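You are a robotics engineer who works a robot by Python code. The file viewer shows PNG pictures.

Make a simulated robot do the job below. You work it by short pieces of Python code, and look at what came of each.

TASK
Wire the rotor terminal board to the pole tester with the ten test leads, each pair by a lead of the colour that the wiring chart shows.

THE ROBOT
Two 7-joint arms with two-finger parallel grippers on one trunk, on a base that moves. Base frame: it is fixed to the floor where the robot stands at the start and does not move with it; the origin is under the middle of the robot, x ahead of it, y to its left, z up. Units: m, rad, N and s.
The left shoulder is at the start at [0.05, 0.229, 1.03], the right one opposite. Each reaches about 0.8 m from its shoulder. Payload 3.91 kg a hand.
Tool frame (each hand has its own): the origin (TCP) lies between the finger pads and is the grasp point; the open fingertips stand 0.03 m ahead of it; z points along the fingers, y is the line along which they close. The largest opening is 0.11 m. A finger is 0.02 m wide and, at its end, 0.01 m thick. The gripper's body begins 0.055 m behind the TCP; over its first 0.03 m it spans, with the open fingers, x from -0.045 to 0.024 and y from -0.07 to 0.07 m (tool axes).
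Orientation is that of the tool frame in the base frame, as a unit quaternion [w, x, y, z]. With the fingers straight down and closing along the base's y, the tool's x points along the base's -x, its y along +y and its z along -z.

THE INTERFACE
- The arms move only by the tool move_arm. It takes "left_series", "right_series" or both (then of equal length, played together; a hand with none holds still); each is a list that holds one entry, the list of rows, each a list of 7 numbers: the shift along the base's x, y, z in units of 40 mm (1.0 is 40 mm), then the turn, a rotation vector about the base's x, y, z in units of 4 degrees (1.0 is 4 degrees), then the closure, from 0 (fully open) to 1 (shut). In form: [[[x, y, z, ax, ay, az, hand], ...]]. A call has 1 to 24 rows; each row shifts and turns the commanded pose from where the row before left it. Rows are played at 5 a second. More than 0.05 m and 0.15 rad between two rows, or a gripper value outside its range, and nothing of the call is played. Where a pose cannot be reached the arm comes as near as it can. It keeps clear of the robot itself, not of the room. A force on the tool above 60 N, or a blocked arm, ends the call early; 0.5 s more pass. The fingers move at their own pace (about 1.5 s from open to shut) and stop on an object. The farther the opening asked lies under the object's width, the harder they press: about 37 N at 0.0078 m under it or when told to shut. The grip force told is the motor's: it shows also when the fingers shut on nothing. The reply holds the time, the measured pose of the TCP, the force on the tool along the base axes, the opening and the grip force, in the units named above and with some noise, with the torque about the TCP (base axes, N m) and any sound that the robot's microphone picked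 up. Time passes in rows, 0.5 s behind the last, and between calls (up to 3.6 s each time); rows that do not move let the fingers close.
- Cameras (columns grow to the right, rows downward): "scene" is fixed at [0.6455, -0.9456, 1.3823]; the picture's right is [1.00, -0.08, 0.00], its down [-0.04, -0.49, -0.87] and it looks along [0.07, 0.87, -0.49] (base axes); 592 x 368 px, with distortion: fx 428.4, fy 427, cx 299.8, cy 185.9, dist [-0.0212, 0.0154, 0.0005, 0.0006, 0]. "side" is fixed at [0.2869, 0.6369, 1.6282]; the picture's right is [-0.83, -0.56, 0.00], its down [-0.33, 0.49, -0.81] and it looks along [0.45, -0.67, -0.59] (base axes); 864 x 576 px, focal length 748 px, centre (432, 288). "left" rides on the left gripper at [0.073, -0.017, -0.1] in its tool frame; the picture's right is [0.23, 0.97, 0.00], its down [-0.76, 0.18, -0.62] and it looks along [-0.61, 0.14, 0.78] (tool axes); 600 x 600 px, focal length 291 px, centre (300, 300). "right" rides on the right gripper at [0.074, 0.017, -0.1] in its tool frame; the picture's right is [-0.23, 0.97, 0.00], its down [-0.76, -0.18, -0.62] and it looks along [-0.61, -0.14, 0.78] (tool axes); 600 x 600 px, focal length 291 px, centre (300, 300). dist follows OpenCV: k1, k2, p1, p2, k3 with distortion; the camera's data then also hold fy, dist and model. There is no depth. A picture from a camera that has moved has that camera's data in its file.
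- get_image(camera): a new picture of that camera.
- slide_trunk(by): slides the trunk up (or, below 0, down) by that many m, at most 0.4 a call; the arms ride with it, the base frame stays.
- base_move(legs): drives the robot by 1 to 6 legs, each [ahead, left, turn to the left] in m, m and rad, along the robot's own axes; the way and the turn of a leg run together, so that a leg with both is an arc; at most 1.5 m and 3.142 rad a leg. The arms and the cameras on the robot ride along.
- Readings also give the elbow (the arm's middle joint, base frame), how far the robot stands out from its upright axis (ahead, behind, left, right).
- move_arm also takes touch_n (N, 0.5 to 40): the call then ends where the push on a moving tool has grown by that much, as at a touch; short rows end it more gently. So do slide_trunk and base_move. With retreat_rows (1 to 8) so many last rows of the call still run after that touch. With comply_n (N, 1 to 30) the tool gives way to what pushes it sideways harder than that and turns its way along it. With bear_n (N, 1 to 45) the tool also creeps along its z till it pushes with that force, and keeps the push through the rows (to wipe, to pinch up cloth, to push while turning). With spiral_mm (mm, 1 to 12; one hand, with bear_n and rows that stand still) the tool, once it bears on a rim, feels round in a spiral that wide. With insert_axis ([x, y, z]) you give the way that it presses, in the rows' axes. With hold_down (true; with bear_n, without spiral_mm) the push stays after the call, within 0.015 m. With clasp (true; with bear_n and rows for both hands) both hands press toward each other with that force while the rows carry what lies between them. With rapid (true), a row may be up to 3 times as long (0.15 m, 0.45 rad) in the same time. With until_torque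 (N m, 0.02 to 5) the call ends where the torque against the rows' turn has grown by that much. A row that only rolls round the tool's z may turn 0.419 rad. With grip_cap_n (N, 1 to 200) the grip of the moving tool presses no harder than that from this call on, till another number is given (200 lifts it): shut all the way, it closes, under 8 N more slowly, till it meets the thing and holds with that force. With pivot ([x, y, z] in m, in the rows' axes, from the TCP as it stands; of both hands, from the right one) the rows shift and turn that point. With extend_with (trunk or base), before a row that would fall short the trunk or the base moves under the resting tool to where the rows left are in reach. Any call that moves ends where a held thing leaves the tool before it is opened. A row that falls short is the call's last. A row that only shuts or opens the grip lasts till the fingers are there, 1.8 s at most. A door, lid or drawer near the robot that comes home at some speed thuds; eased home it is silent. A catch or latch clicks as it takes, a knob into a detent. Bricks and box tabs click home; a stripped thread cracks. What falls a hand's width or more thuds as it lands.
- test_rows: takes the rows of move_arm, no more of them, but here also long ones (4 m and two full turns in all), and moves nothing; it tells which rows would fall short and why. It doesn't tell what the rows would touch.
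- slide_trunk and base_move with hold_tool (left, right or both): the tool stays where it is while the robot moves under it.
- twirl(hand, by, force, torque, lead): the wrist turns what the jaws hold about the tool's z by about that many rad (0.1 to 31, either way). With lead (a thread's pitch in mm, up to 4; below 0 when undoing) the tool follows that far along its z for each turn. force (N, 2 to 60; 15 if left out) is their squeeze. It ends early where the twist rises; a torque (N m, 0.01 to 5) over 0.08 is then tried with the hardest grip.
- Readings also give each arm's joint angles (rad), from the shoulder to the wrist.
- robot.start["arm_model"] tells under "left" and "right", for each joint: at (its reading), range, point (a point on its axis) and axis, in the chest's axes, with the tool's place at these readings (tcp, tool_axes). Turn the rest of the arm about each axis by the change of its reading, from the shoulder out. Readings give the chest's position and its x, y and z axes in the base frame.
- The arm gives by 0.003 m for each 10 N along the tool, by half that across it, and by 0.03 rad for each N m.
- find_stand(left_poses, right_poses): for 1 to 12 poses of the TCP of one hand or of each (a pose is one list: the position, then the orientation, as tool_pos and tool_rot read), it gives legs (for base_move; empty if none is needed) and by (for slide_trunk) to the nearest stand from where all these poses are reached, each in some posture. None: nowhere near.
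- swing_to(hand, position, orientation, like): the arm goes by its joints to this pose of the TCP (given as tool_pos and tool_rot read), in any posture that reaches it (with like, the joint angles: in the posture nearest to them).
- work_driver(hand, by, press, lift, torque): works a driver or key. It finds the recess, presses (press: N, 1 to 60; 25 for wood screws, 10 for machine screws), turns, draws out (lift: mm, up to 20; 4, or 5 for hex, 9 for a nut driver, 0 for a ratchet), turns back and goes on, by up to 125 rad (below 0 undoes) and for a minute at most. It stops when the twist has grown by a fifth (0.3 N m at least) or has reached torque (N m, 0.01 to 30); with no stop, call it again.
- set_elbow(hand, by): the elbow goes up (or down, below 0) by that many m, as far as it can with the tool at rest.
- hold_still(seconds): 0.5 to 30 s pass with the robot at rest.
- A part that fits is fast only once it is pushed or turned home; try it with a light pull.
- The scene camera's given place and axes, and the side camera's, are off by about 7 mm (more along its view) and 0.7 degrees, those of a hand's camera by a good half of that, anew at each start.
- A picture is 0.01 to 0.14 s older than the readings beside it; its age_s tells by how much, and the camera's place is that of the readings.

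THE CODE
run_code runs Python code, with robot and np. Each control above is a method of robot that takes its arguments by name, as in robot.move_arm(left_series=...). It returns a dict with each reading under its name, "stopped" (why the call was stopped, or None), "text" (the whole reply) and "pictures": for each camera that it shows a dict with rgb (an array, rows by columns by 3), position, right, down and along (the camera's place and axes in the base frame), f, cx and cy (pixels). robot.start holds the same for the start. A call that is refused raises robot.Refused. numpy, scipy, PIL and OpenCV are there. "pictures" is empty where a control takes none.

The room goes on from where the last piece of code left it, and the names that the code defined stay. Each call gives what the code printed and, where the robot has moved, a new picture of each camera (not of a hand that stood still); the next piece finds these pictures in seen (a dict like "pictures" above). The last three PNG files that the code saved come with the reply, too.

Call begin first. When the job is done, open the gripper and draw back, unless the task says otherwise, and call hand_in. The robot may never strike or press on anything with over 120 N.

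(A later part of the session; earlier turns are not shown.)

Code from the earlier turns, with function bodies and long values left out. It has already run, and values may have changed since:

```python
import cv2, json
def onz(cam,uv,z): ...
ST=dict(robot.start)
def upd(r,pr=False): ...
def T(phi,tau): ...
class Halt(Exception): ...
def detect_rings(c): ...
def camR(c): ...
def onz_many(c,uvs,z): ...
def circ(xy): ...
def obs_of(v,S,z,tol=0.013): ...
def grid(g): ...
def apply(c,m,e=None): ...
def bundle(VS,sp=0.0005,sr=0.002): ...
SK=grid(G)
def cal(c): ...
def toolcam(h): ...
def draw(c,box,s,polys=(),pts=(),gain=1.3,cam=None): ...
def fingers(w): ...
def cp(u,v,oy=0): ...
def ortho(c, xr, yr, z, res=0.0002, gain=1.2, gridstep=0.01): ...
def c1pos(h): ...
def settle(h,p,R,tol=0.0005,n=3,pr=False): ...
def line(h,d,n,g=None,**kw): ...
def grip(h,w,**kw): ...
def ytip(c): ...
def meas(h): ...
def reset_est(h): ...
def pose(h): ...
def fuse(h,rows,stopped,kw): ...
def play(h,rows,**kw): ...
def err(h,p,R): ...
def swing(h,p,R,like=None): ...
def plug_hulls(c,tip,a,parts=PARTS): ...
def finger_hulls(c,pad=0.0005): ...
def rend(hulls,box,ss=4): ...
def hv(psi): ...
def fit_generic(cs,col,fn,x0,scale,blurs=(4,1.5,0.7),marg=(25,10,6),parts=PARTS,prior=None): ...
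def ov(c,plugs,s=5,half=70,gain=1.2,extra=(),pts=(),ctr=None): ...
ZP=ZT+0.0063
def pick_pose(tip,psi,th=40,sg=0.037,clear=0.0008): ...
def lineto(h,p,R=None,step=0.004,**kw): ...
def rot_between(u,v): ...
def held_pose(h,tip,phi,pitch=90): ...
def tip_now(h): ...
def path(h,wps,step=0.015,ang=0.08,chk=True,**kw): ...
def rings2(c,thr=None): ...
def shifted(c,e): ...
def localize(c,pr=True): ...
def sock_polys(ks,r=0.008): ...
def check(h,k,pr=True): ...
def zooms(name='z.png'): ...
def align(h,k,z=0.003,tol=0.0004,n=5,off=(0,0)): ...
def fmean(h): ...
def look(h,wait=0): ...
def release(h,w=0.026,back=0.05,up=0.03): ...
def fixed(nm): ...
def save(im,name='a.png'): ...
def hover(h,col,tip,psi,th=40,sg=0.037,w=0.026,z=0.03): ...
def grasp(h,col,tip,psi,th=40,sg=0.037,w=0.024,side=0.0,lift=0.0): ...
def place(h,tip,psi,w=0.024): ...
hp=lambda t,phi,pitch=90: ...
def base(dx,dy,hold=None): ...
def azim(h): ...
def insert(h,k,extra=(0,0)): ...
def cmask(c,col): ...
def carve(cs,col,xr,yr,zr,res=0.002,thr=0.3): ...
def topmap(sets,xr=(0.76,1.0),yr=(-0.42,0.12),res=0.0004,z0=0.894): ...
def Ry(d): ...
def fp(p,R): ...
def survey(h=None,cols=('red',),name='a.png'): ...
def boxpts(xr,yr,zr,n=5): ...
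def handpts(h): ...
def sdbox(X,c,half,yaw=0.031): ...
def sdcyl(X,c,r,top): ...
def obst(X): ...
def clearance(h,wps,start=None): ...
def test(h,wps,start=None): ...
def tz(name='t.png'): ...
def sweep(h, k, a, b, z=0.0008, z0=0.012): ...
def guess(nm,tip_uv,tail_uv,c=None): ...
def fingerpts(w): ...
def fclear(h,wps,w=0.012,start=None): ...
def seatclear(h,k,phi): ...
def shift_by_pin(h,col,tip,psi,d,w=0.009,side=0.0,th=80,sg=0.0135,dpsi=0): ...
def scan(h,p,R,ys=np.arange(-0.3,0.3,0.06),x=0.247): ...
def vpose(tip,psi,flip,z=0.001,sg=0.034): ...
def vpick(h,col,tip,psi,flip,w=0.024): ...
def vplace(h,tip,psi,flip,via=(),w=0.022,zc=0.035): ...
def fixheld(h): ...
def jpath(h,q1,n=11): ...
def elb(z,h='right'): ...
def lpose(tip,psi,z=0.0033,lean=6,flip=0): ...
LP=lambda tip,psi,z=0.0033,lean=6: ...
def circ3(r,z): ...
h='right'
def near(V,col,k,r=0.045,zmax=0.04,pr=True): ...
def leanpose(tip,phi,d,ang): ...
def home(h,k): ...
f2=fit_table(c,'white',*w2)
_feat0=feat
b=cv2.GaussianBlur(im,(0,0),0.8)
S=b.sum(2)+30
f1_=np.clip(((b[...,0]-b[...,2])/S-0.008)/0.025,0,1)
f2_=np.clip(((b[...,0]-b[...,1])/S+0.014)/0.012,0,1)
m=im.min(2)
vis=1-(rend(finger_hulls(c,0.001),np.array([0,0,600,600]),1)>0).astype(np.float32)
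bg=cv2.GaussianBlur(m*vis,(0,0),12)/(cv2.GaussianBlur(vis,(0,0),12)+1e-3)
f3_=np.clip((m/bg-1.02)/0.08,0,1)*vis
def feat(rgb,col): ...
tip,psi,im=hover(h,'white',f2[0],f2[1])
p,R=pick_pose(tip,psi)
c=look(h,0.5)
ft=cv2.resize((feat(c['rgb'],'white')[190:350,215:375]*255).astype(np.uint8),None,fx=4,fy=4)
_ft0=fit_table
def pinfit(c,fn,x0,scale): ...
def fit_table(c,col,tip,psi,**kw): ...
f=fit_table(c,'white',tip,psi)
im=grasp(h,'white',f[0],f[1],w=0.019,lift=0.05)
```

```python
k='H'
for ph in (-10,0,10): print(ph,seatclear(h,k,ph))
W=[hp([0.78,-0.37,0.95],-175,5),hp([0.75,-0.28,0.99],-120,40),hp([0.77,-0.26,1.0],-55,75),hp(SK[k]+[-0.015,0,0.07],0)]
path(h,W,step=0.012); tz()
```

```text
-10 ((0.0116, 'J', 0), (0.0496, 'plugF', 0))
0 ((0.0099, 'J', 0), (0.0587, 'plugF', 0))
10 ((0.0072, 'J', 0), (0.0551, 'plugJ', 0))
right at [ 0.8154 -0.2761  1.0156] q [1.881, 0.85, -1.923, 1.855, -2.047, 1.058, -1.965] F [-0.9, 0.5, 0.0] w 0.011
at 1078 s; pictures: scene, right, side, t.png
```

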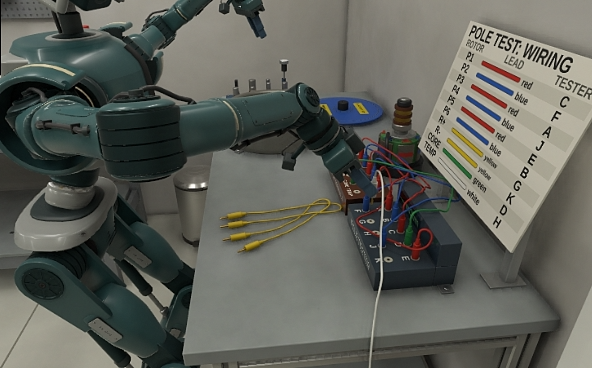

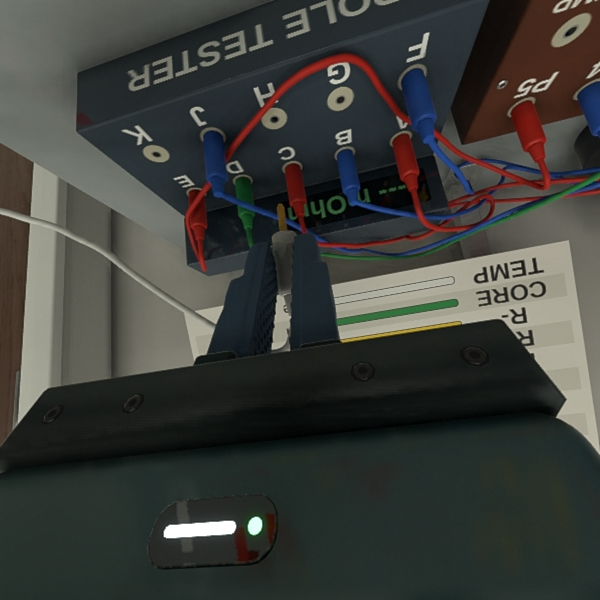

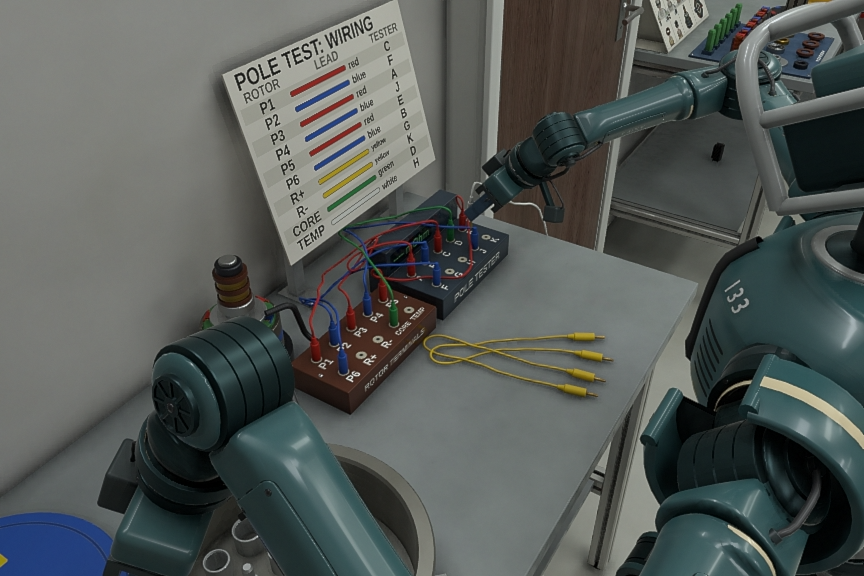

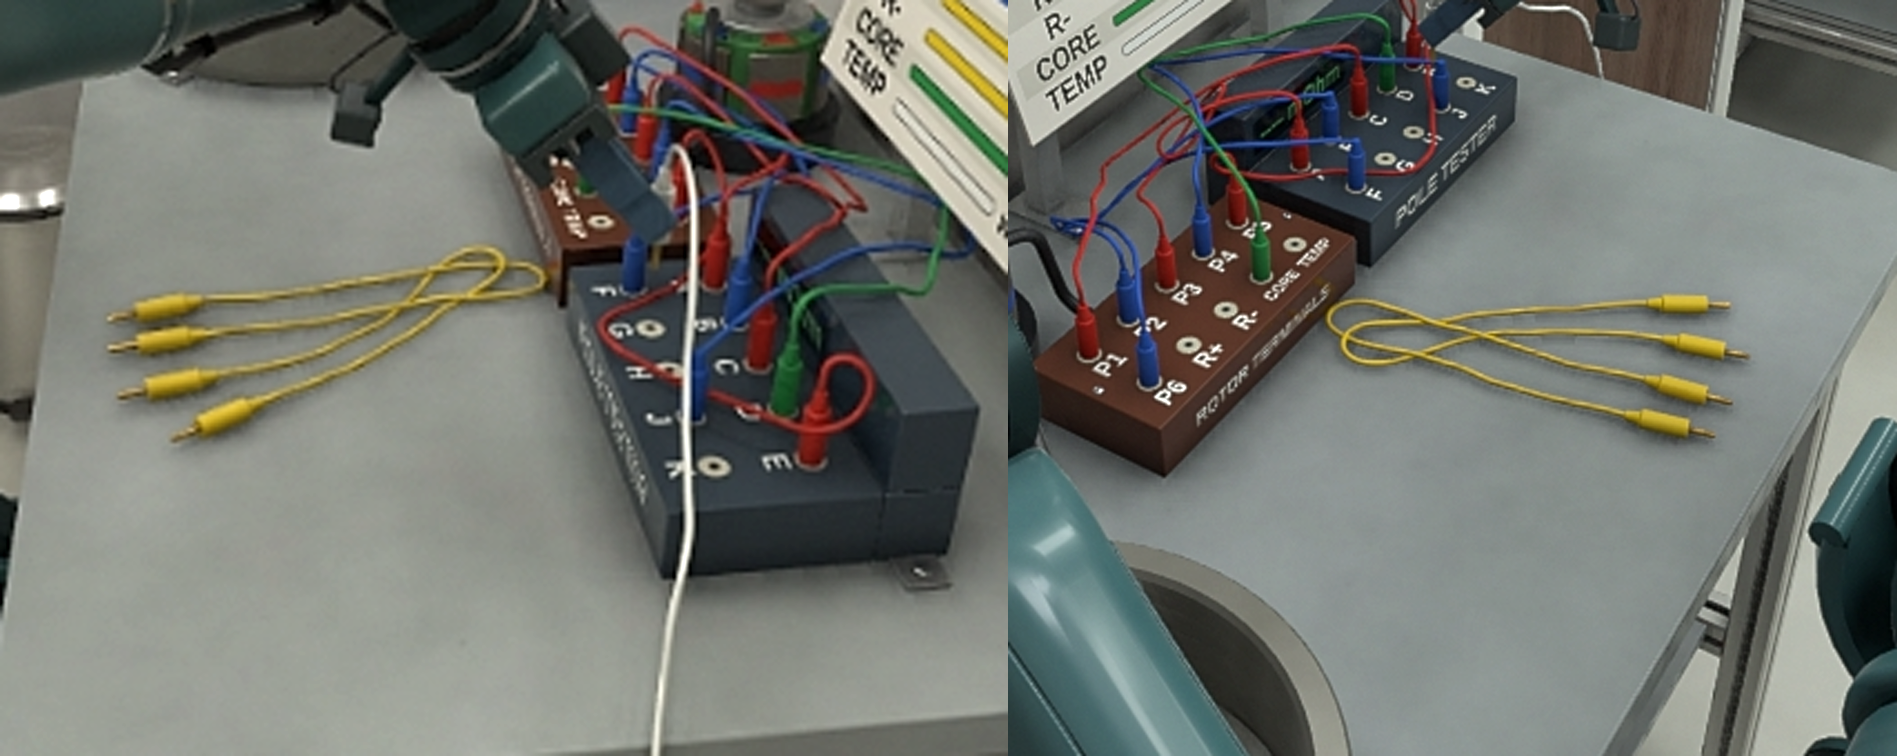

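```python
W=[hp([0.78,-0.33,1.08],0),hp([0.73,-0.42,1.22],0),hp([0.71,-0.44,1.385],0)]
print(test(h,W+[hp([0.66,-0.25,1.385],0)]))
path(h,W,step=0.005,touch_n=3); upd(robot.hold_still(seconds=2))
```

```text
every row is in reach
right at [ 0.6881 -0.4407  1.4402] q [2.601, 0.846, -1.581, 1.129, -1.477, 1.878, -2.841] F [-0.8, -0.9, 0.3] w 0.011
at 1104 s; pictures: scene, right, side
```

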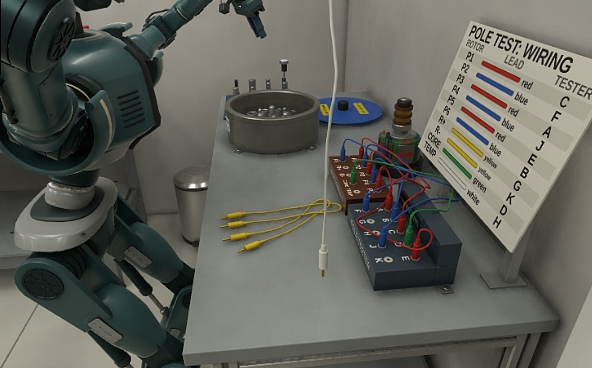

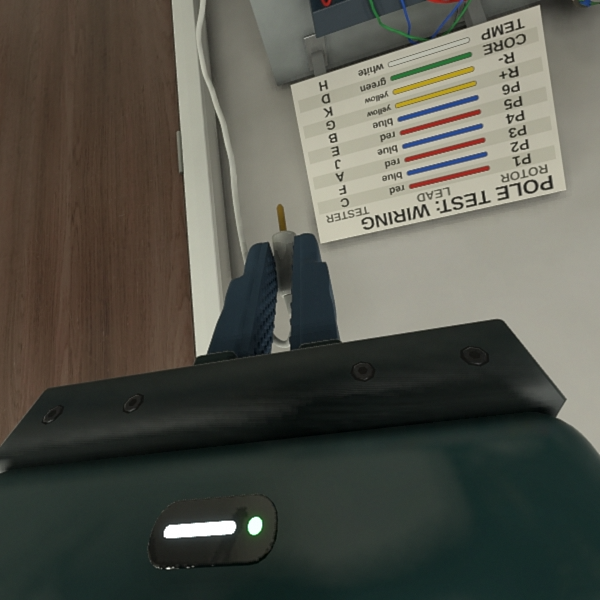

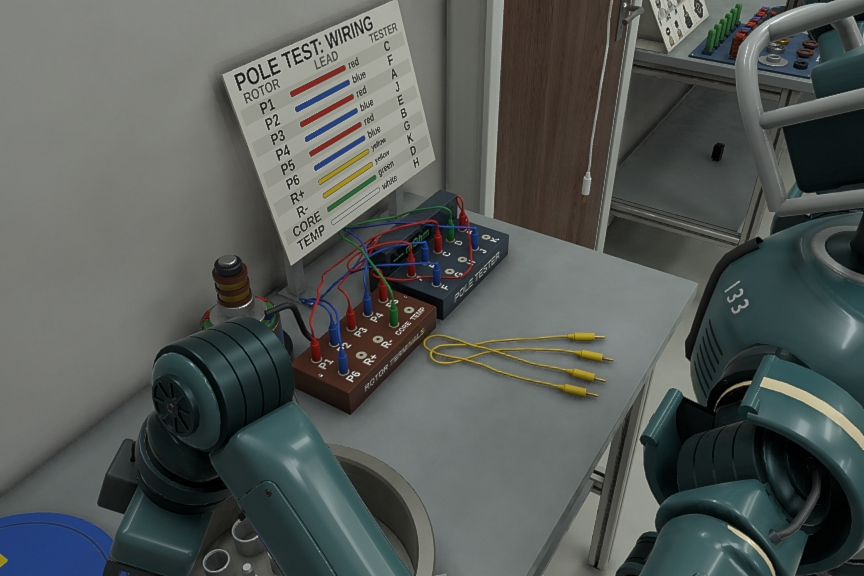

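```python
s1,s2=fixed('scene'),fixed('side')
def tri2(c1,u1,c2,u2):
    A=[];b=[]
    for c_,u in((c1,u1),(c2,u2)):
        d=onz(c_,u,0.9)-c_['position']; d/=np.linalg.norm(d); M=np.eye(3)-np.outer(d,d); A.append(M); b.append(M@c_['position'])
    return np.linalg.lstsq(np.vstack(A),np.concatenate(b),rcond=None)[0]
hang=tri2(s1,(323,277),s2,(585,200)); print(hang,hang-np.array([0.71,-0.44,1.385]))
path(h,[hp([0.67,-0.25,1.34],0)],step=0.008)
base(0,0.10)
upd(robot.hold_still(seconds=1.5))
print(test(h,[hp([0.62,0.11,1.34],0)]))
```

```text
[ 0.717  -0.4701  0.9595] [ 0.007  -0.0301 -0.4255]
right at [ 0.6475 -0.2511  1.3935] q [2.592, 0.702, -1.536, 1.593, -1.316, 1.805, -2.218] F [0.1, 0.5, -0.6] w 0.011
base [0.247, 0.0419, 0.0] chest [0.2471, 0.0424, 1.1457] R [ 0.6475 -0.1514  1.3943] L [0.6246 0.5921 1.1676] None
every row is in reach
at 1114 s; pictures: scene, right, left, side
```

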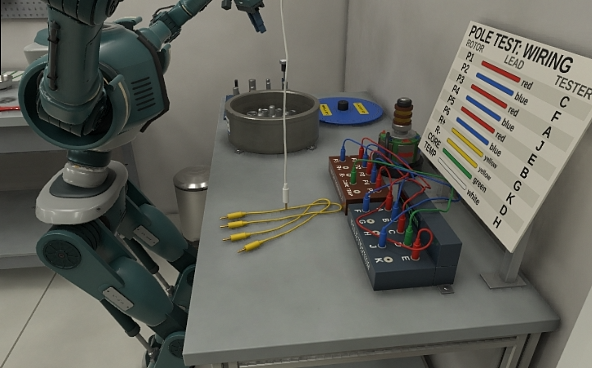

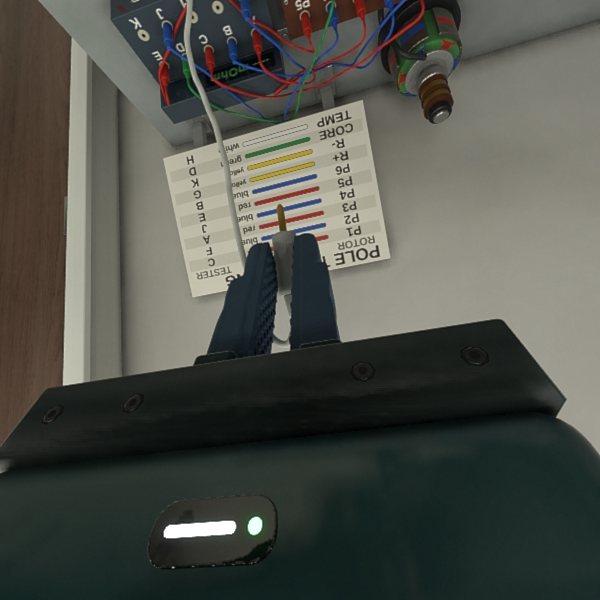

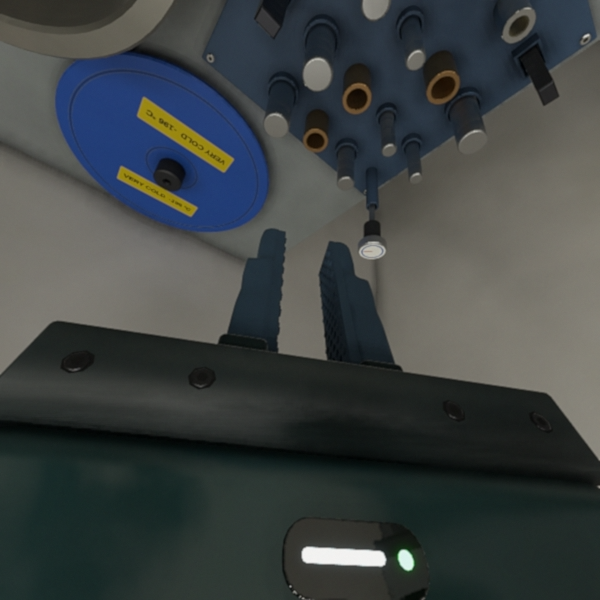

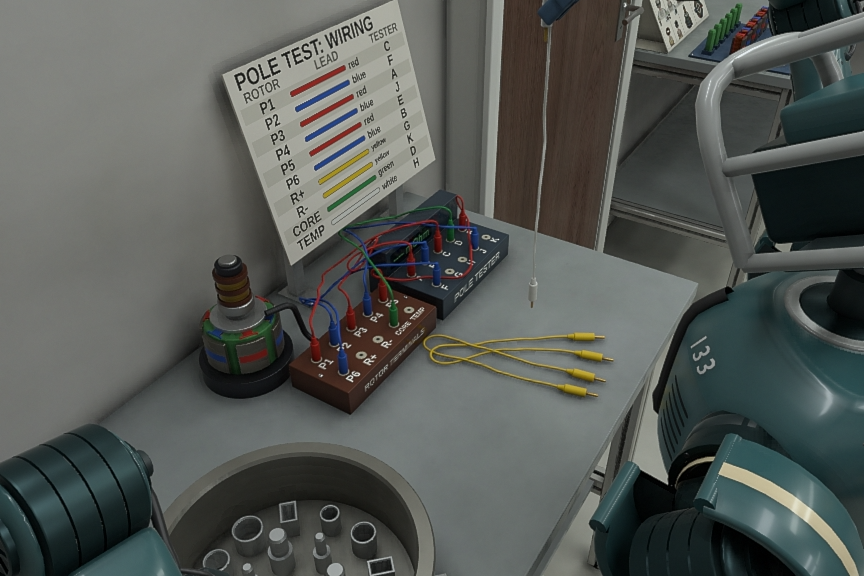

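```python
path(h,[hp([0.625,0.10,1.32],0)],step=0.006); upd(robot.hold_still(seconds=2))
path(h,[hp([0.625,0.10,1.28],0),hp([0.645,0.07,1.25],0),hp([0.69,0.0,1.18],0)],step=0.005)
path(h,[hp([0.75,-0.11,1.10],0),hp([0.80,-0.22,1.03],0),hp(SK[k]+[-0.015,0,0.07],0)],step=0.008)
c,t,a,im=check(h,k); save(im,'i.png'); tz()
```

```text
right at [0.604  0.0993 1.3724] q [2.621, 0.049, -1.494, 1.332, -1.239, 1.742, -1.819] F [0.5, -0.5, -0.7] w 0.011
right at [ 0.6688 -0.0016  1.2331] q [2.421, 0.429, -1.681, 1.897, -1.447, 1.484, -1.689] F [0.0, 0.3, -0.1] w 0.011
right at [ 0.8144 -0.2749  1.0168] q [1.969, 1.073, -2.03, 1.824, -1.958, 0.929, -2.225] F [-0.3, -0.8, -0.3] w 0.011
loc ['TEMP', 'G', 'K'] d mm [ 0.  -0.  -0.2] deg [-0.07 -0.    0.01] rms px 0.05
tip-socket mm [-14.5  -0.6  69.2] axis [ 0.002 -0.002 -1.   ] F [-0.3, -0.8, -0.3] w 0.011
at 1149 s; pictures: scene, right, side, i.png, t.png
```

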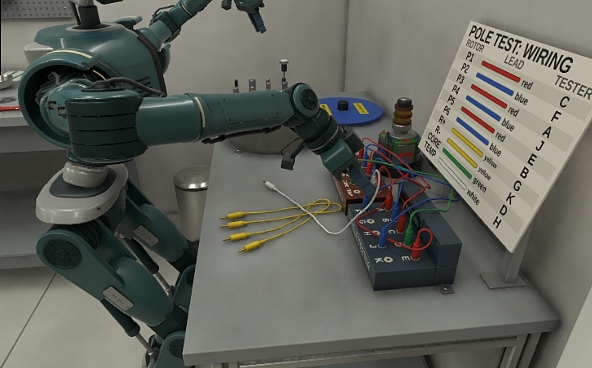

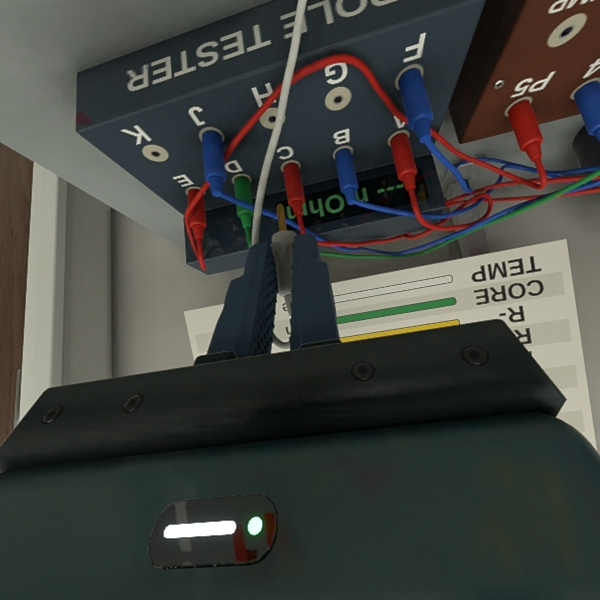

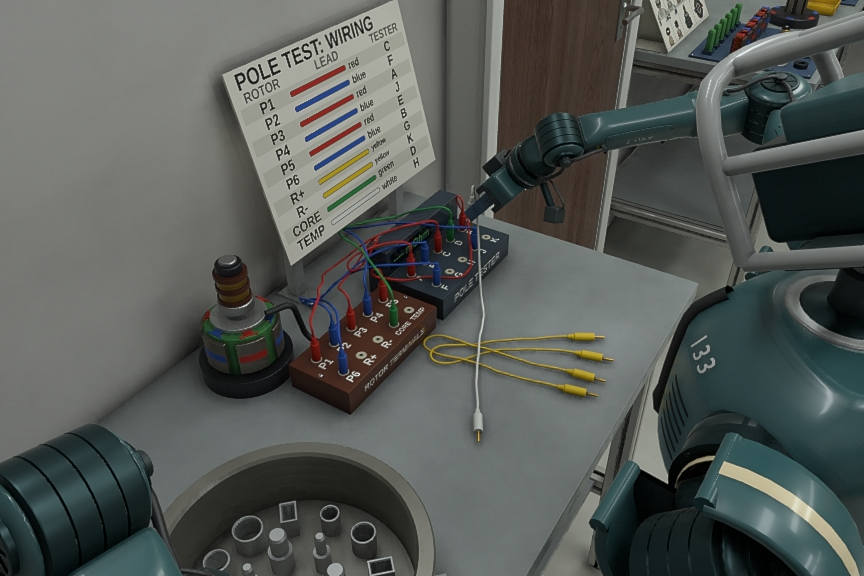

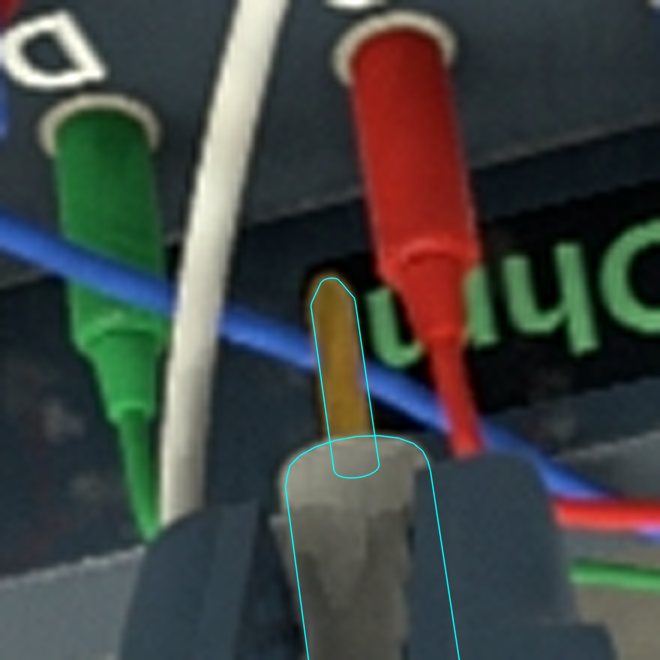

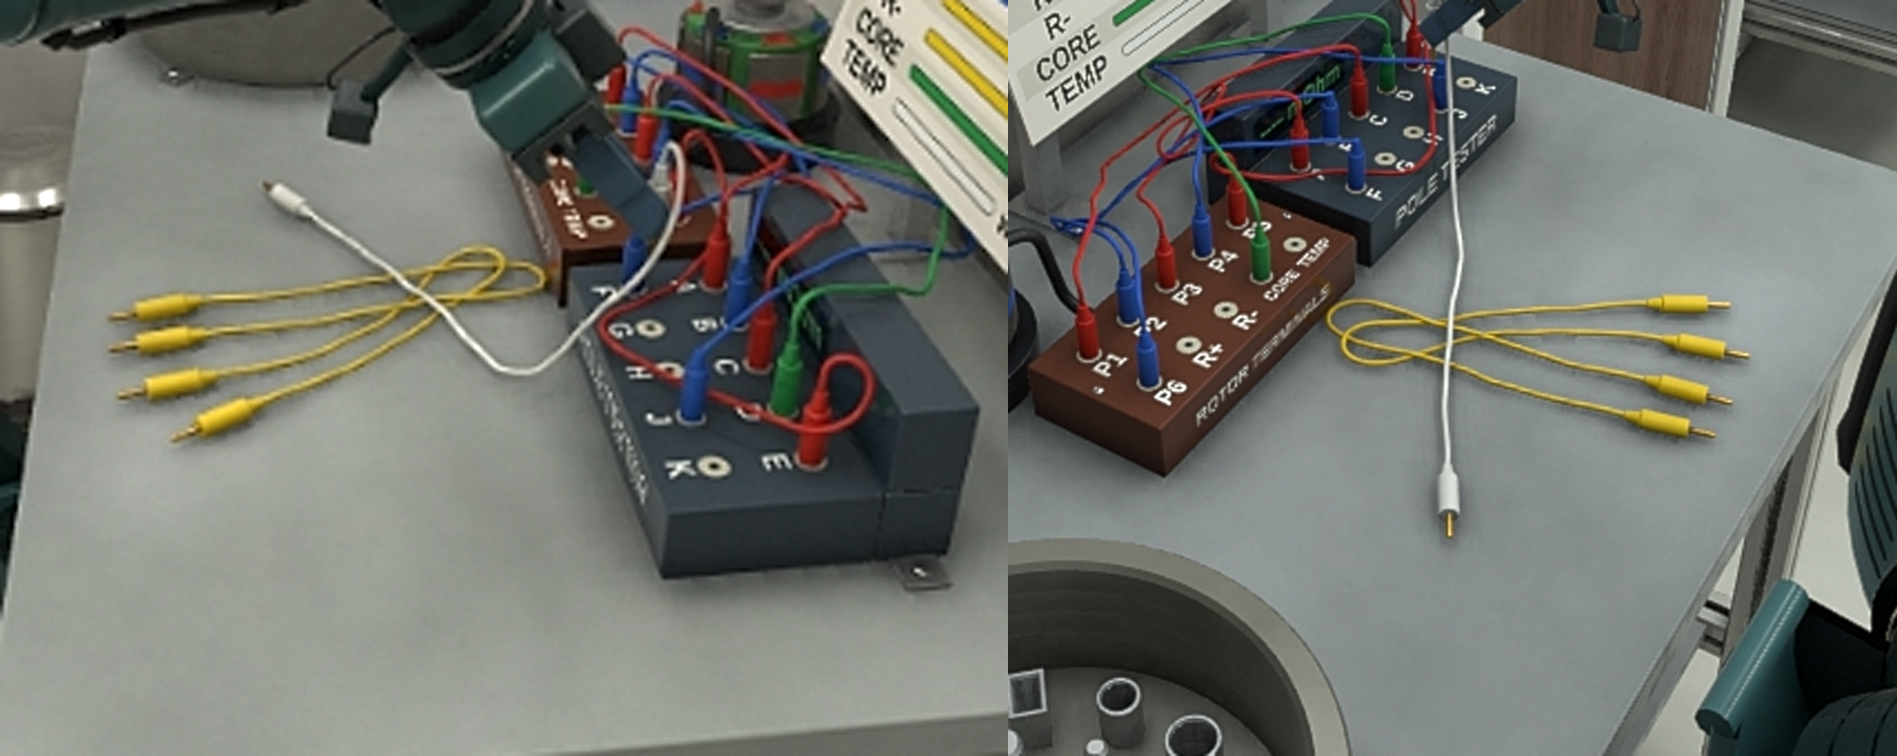

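```python
path(h,[hp(SK[k]+[0,0,0.04],0),hp(SK[k]+[0,0,0.010],0)],step=0.006,touch_n=4)
c,t,a,im=check(h,k); save(im,'i.png'); zooms()
```

```text
right at [ 0.8289 -0.2736  0.9573] q [1.862, 1.014, -2.091, 1.756, -2.072, 0.801, -2.133] F [0.1, 0.2, -0.4] w 0.011
loc ['G', 'K'] d mm [-0.1  0.2  0.4] deg [-0.11 -0.    0.06] rms px 0.08
tip-socket mm [-0.3  0.9 10.3] axis [ 0.001 -0.002 -1.   ] F [0.1, 0.2, -0.4] w 0.011
at 1154 s; pictures: scene, right, side, i.png, z.png
```

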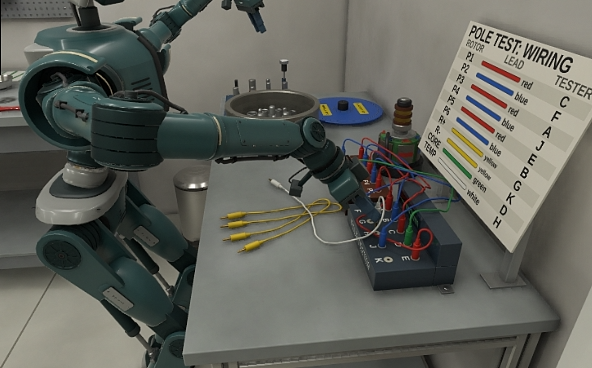

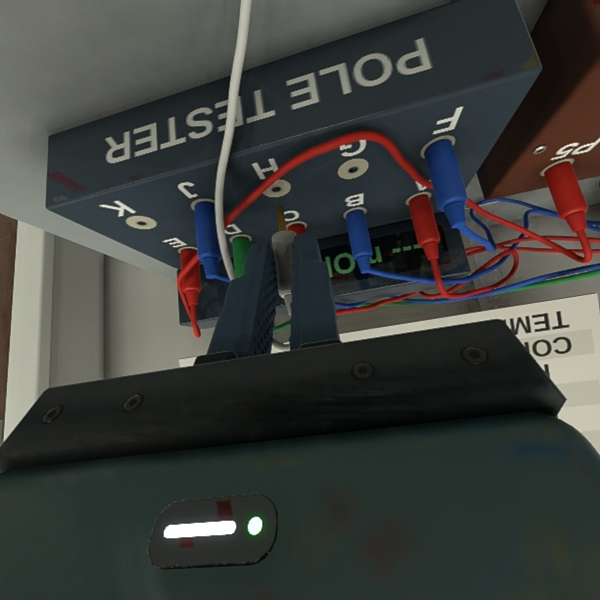

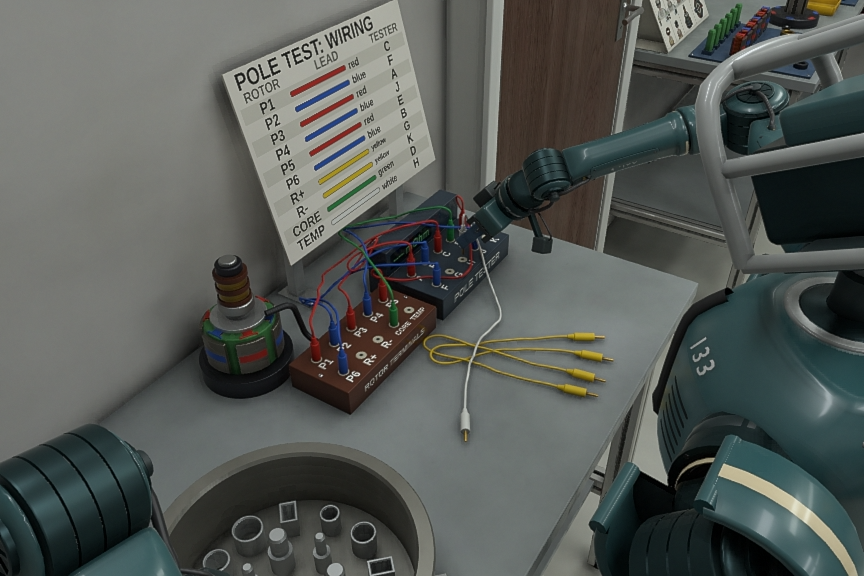

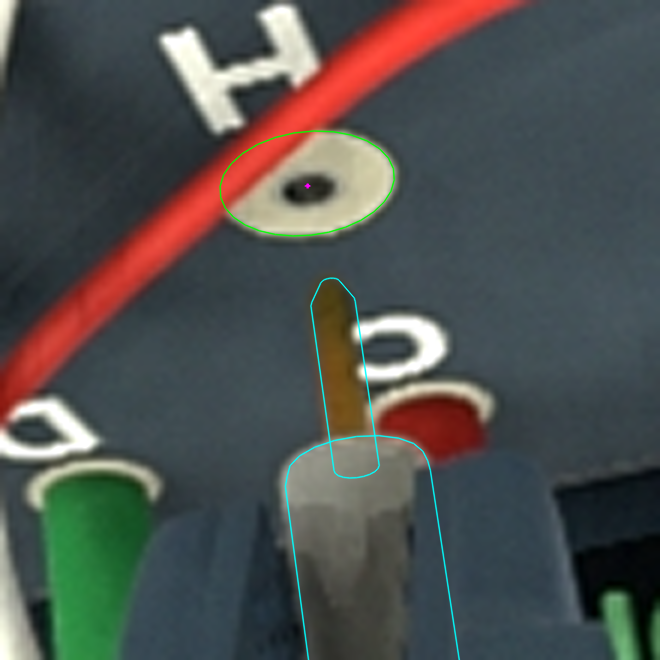

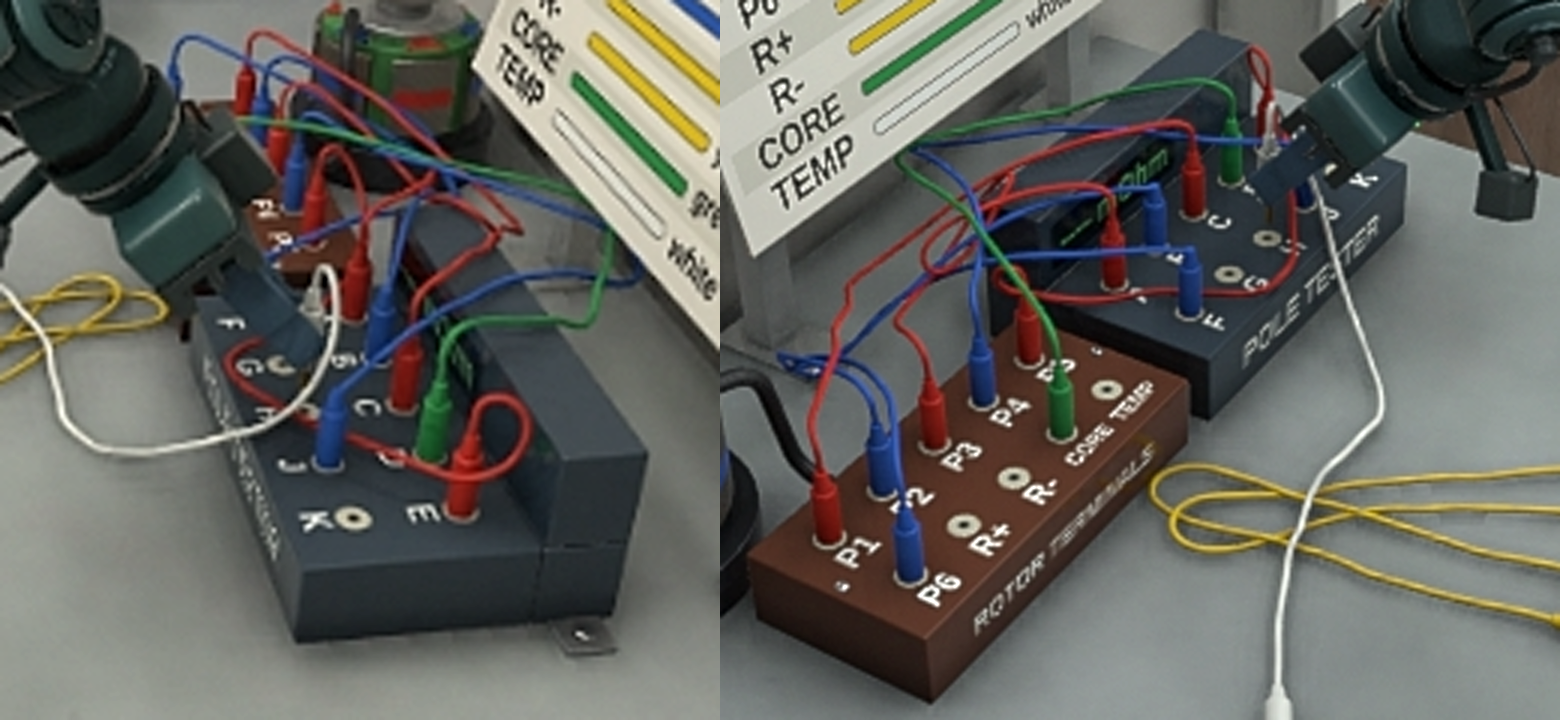

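```python
insert(h,k)
```

```text
tip-target [-1.3  1.2  7.4]
  tip-target [ 0.2 -0.2 -0.3]
  entry [ 1.2  0.  -4.5] [-0.7, 1.0, 1.1]
   >> heard: snap
  end [  1.2  -0.  -18.4] along/lat 1.2 -0.0 F [-5.   0.1 17.1] snap True steps 11
at 1168 s; pictures: scene, right, side, i.png
```

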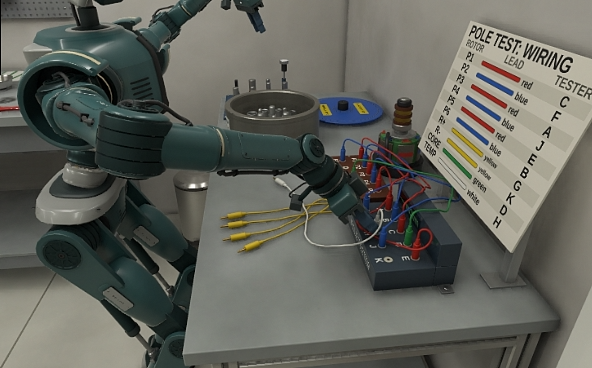

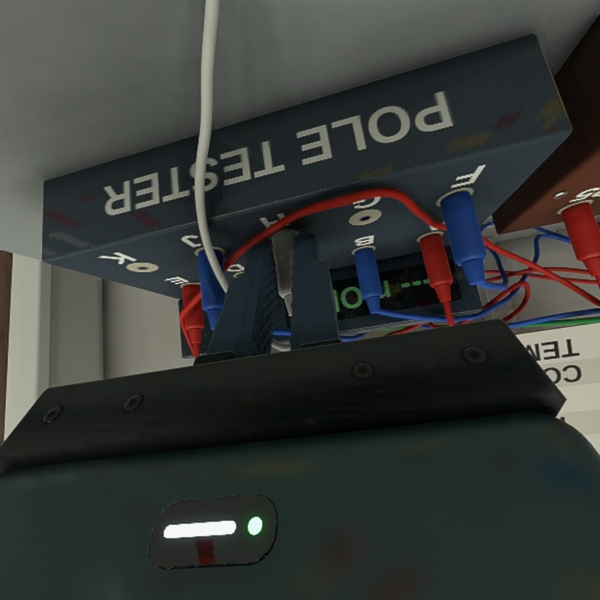

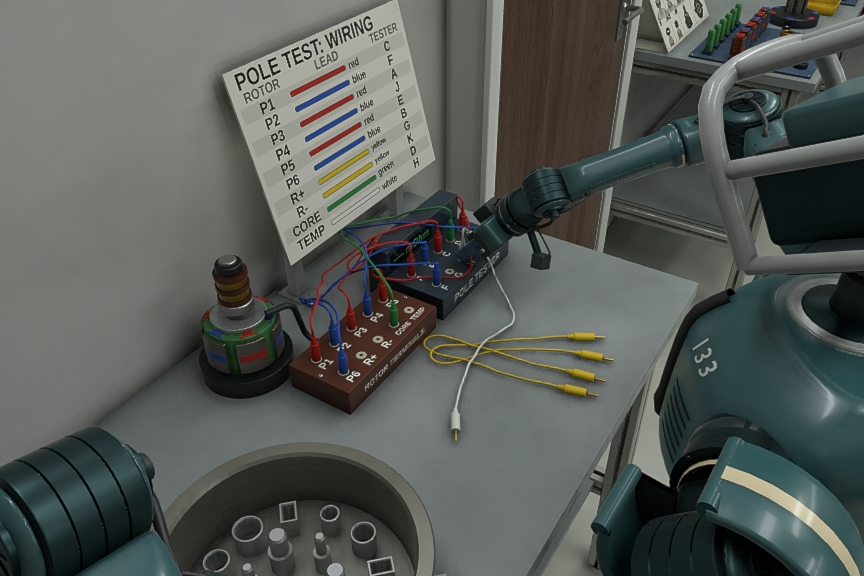

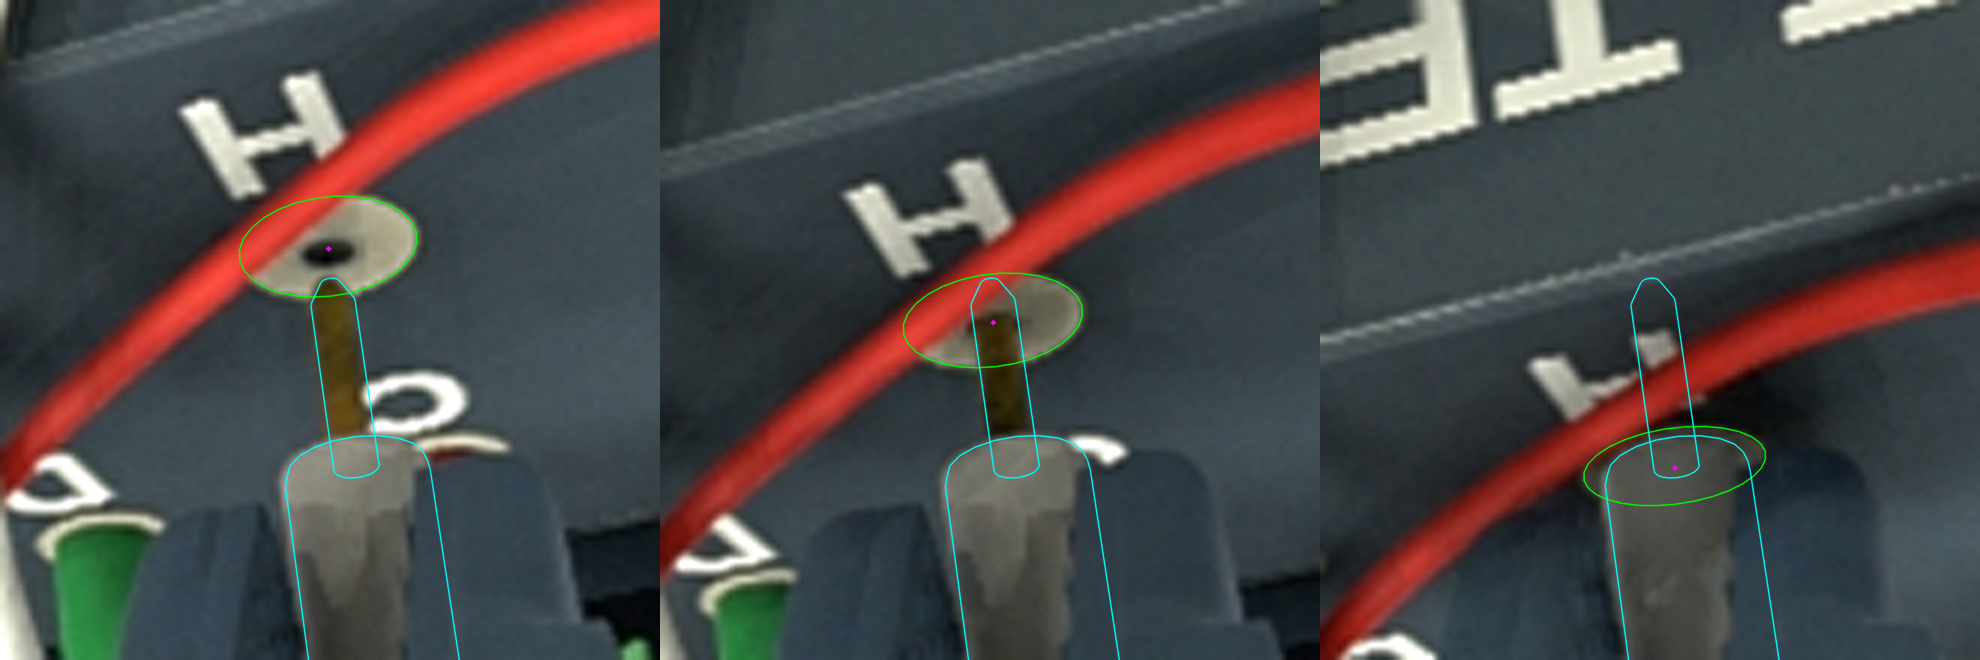

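```python
release(h,w=0.021,back=0.06,up=0.05)
path(h,[(np.array([0.72,-0.14,1.07]),T(-30,10))],step=0.025,ang=0.12); tz()
```

```text
unloaded [-0.1, 1.5, 0.9]
right at [ 0.7193 -0.1391  1.0693] q [2.101, 0.689, -1.908, 1.792, -1.353, 1.497, -1.58] F [0.7, -0.6, 0.3] w 0.0202
at 1176 s; pictures: scene, right, side, t.png
```

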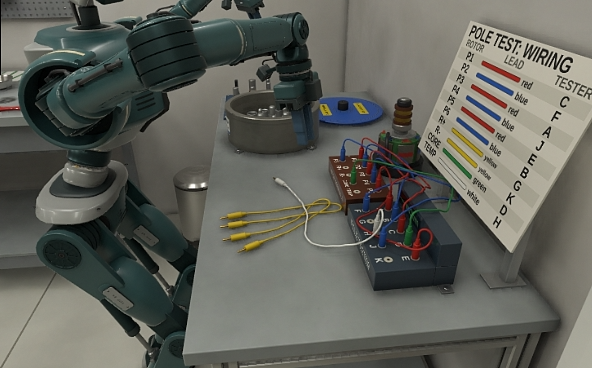

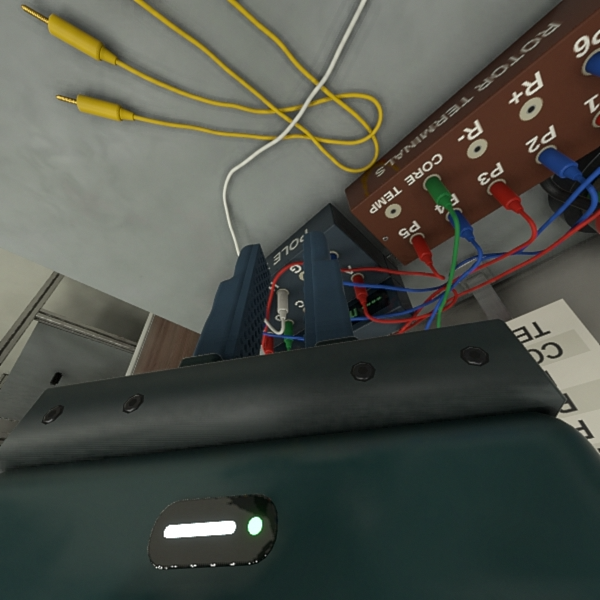

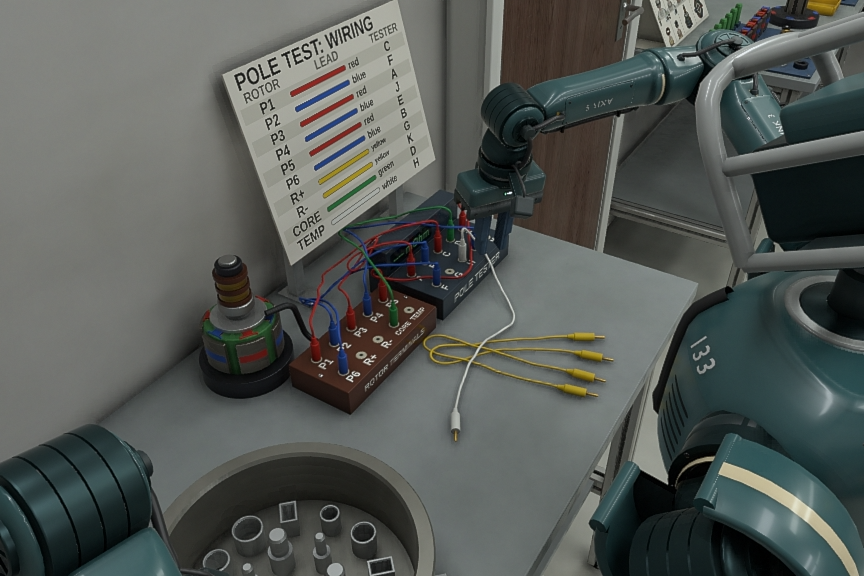

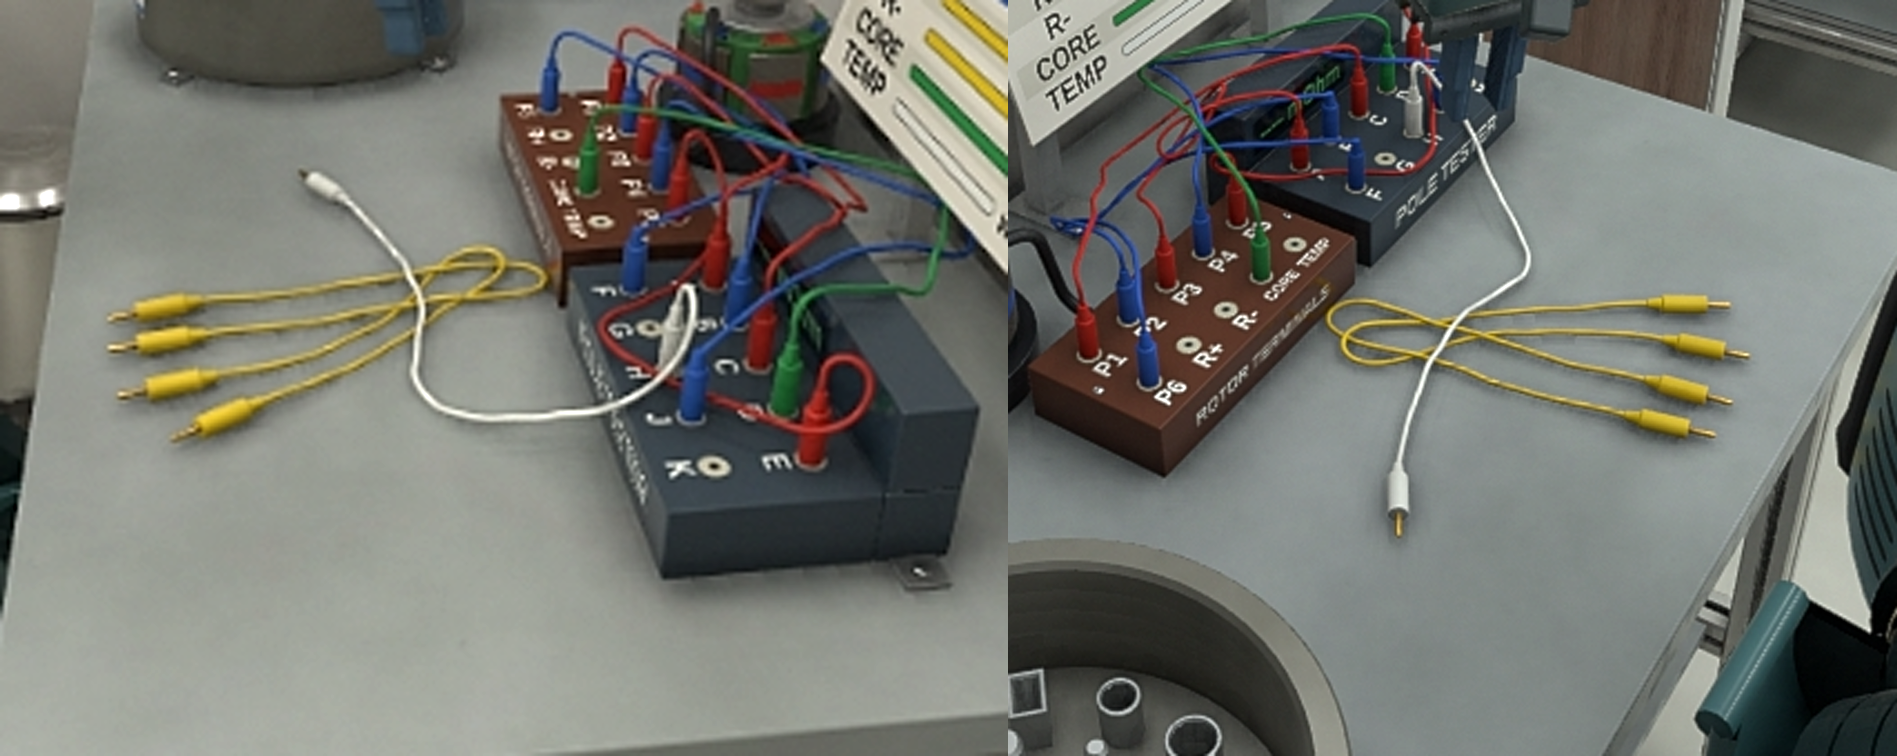

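```python
tip,psi=guess('side',(455.5,443),(455.5,406))
p,R=pick_pose(tip,psi); print(clearance(h,[(p,R)],(p+[0,0,0.08],R)))
path(h,[(p+[0,0,0.08],R)],step=0.03,ang=0.12); elb(1.15)
tip,psi,im=hover(h,'white',tip,psi); save(im,'i.png'); print(ST[h+'_joint angles'],test(h,[pick_pose(tip,psi)]))
```

```text
guess [0.6509 0.0559 0.8558] 122.69663617170006 0.06933521464253303
(0.0214, 'board', 0)
right at [0.6805 0.0102 0.9568] q [1.562, 0.574, -1.756, 1.508, -0.679, 1.169, -1.48] F [0.0, -0.4, 0.8] w 0.0202
elbow [0.5684, -0.3335, 1.1541] [1.607, 0.56, -1.847, 1.503, -0.613, 1.131, -1.534]
plug [0.6543 0.052  0.8558] 123.5 q 0.06
[1.506, 0.539, -1.861, 1.463, -0.654, 1.084, -1.599] every row is in reach
at 1181 s; pictures: scene, right, side, i.png
```

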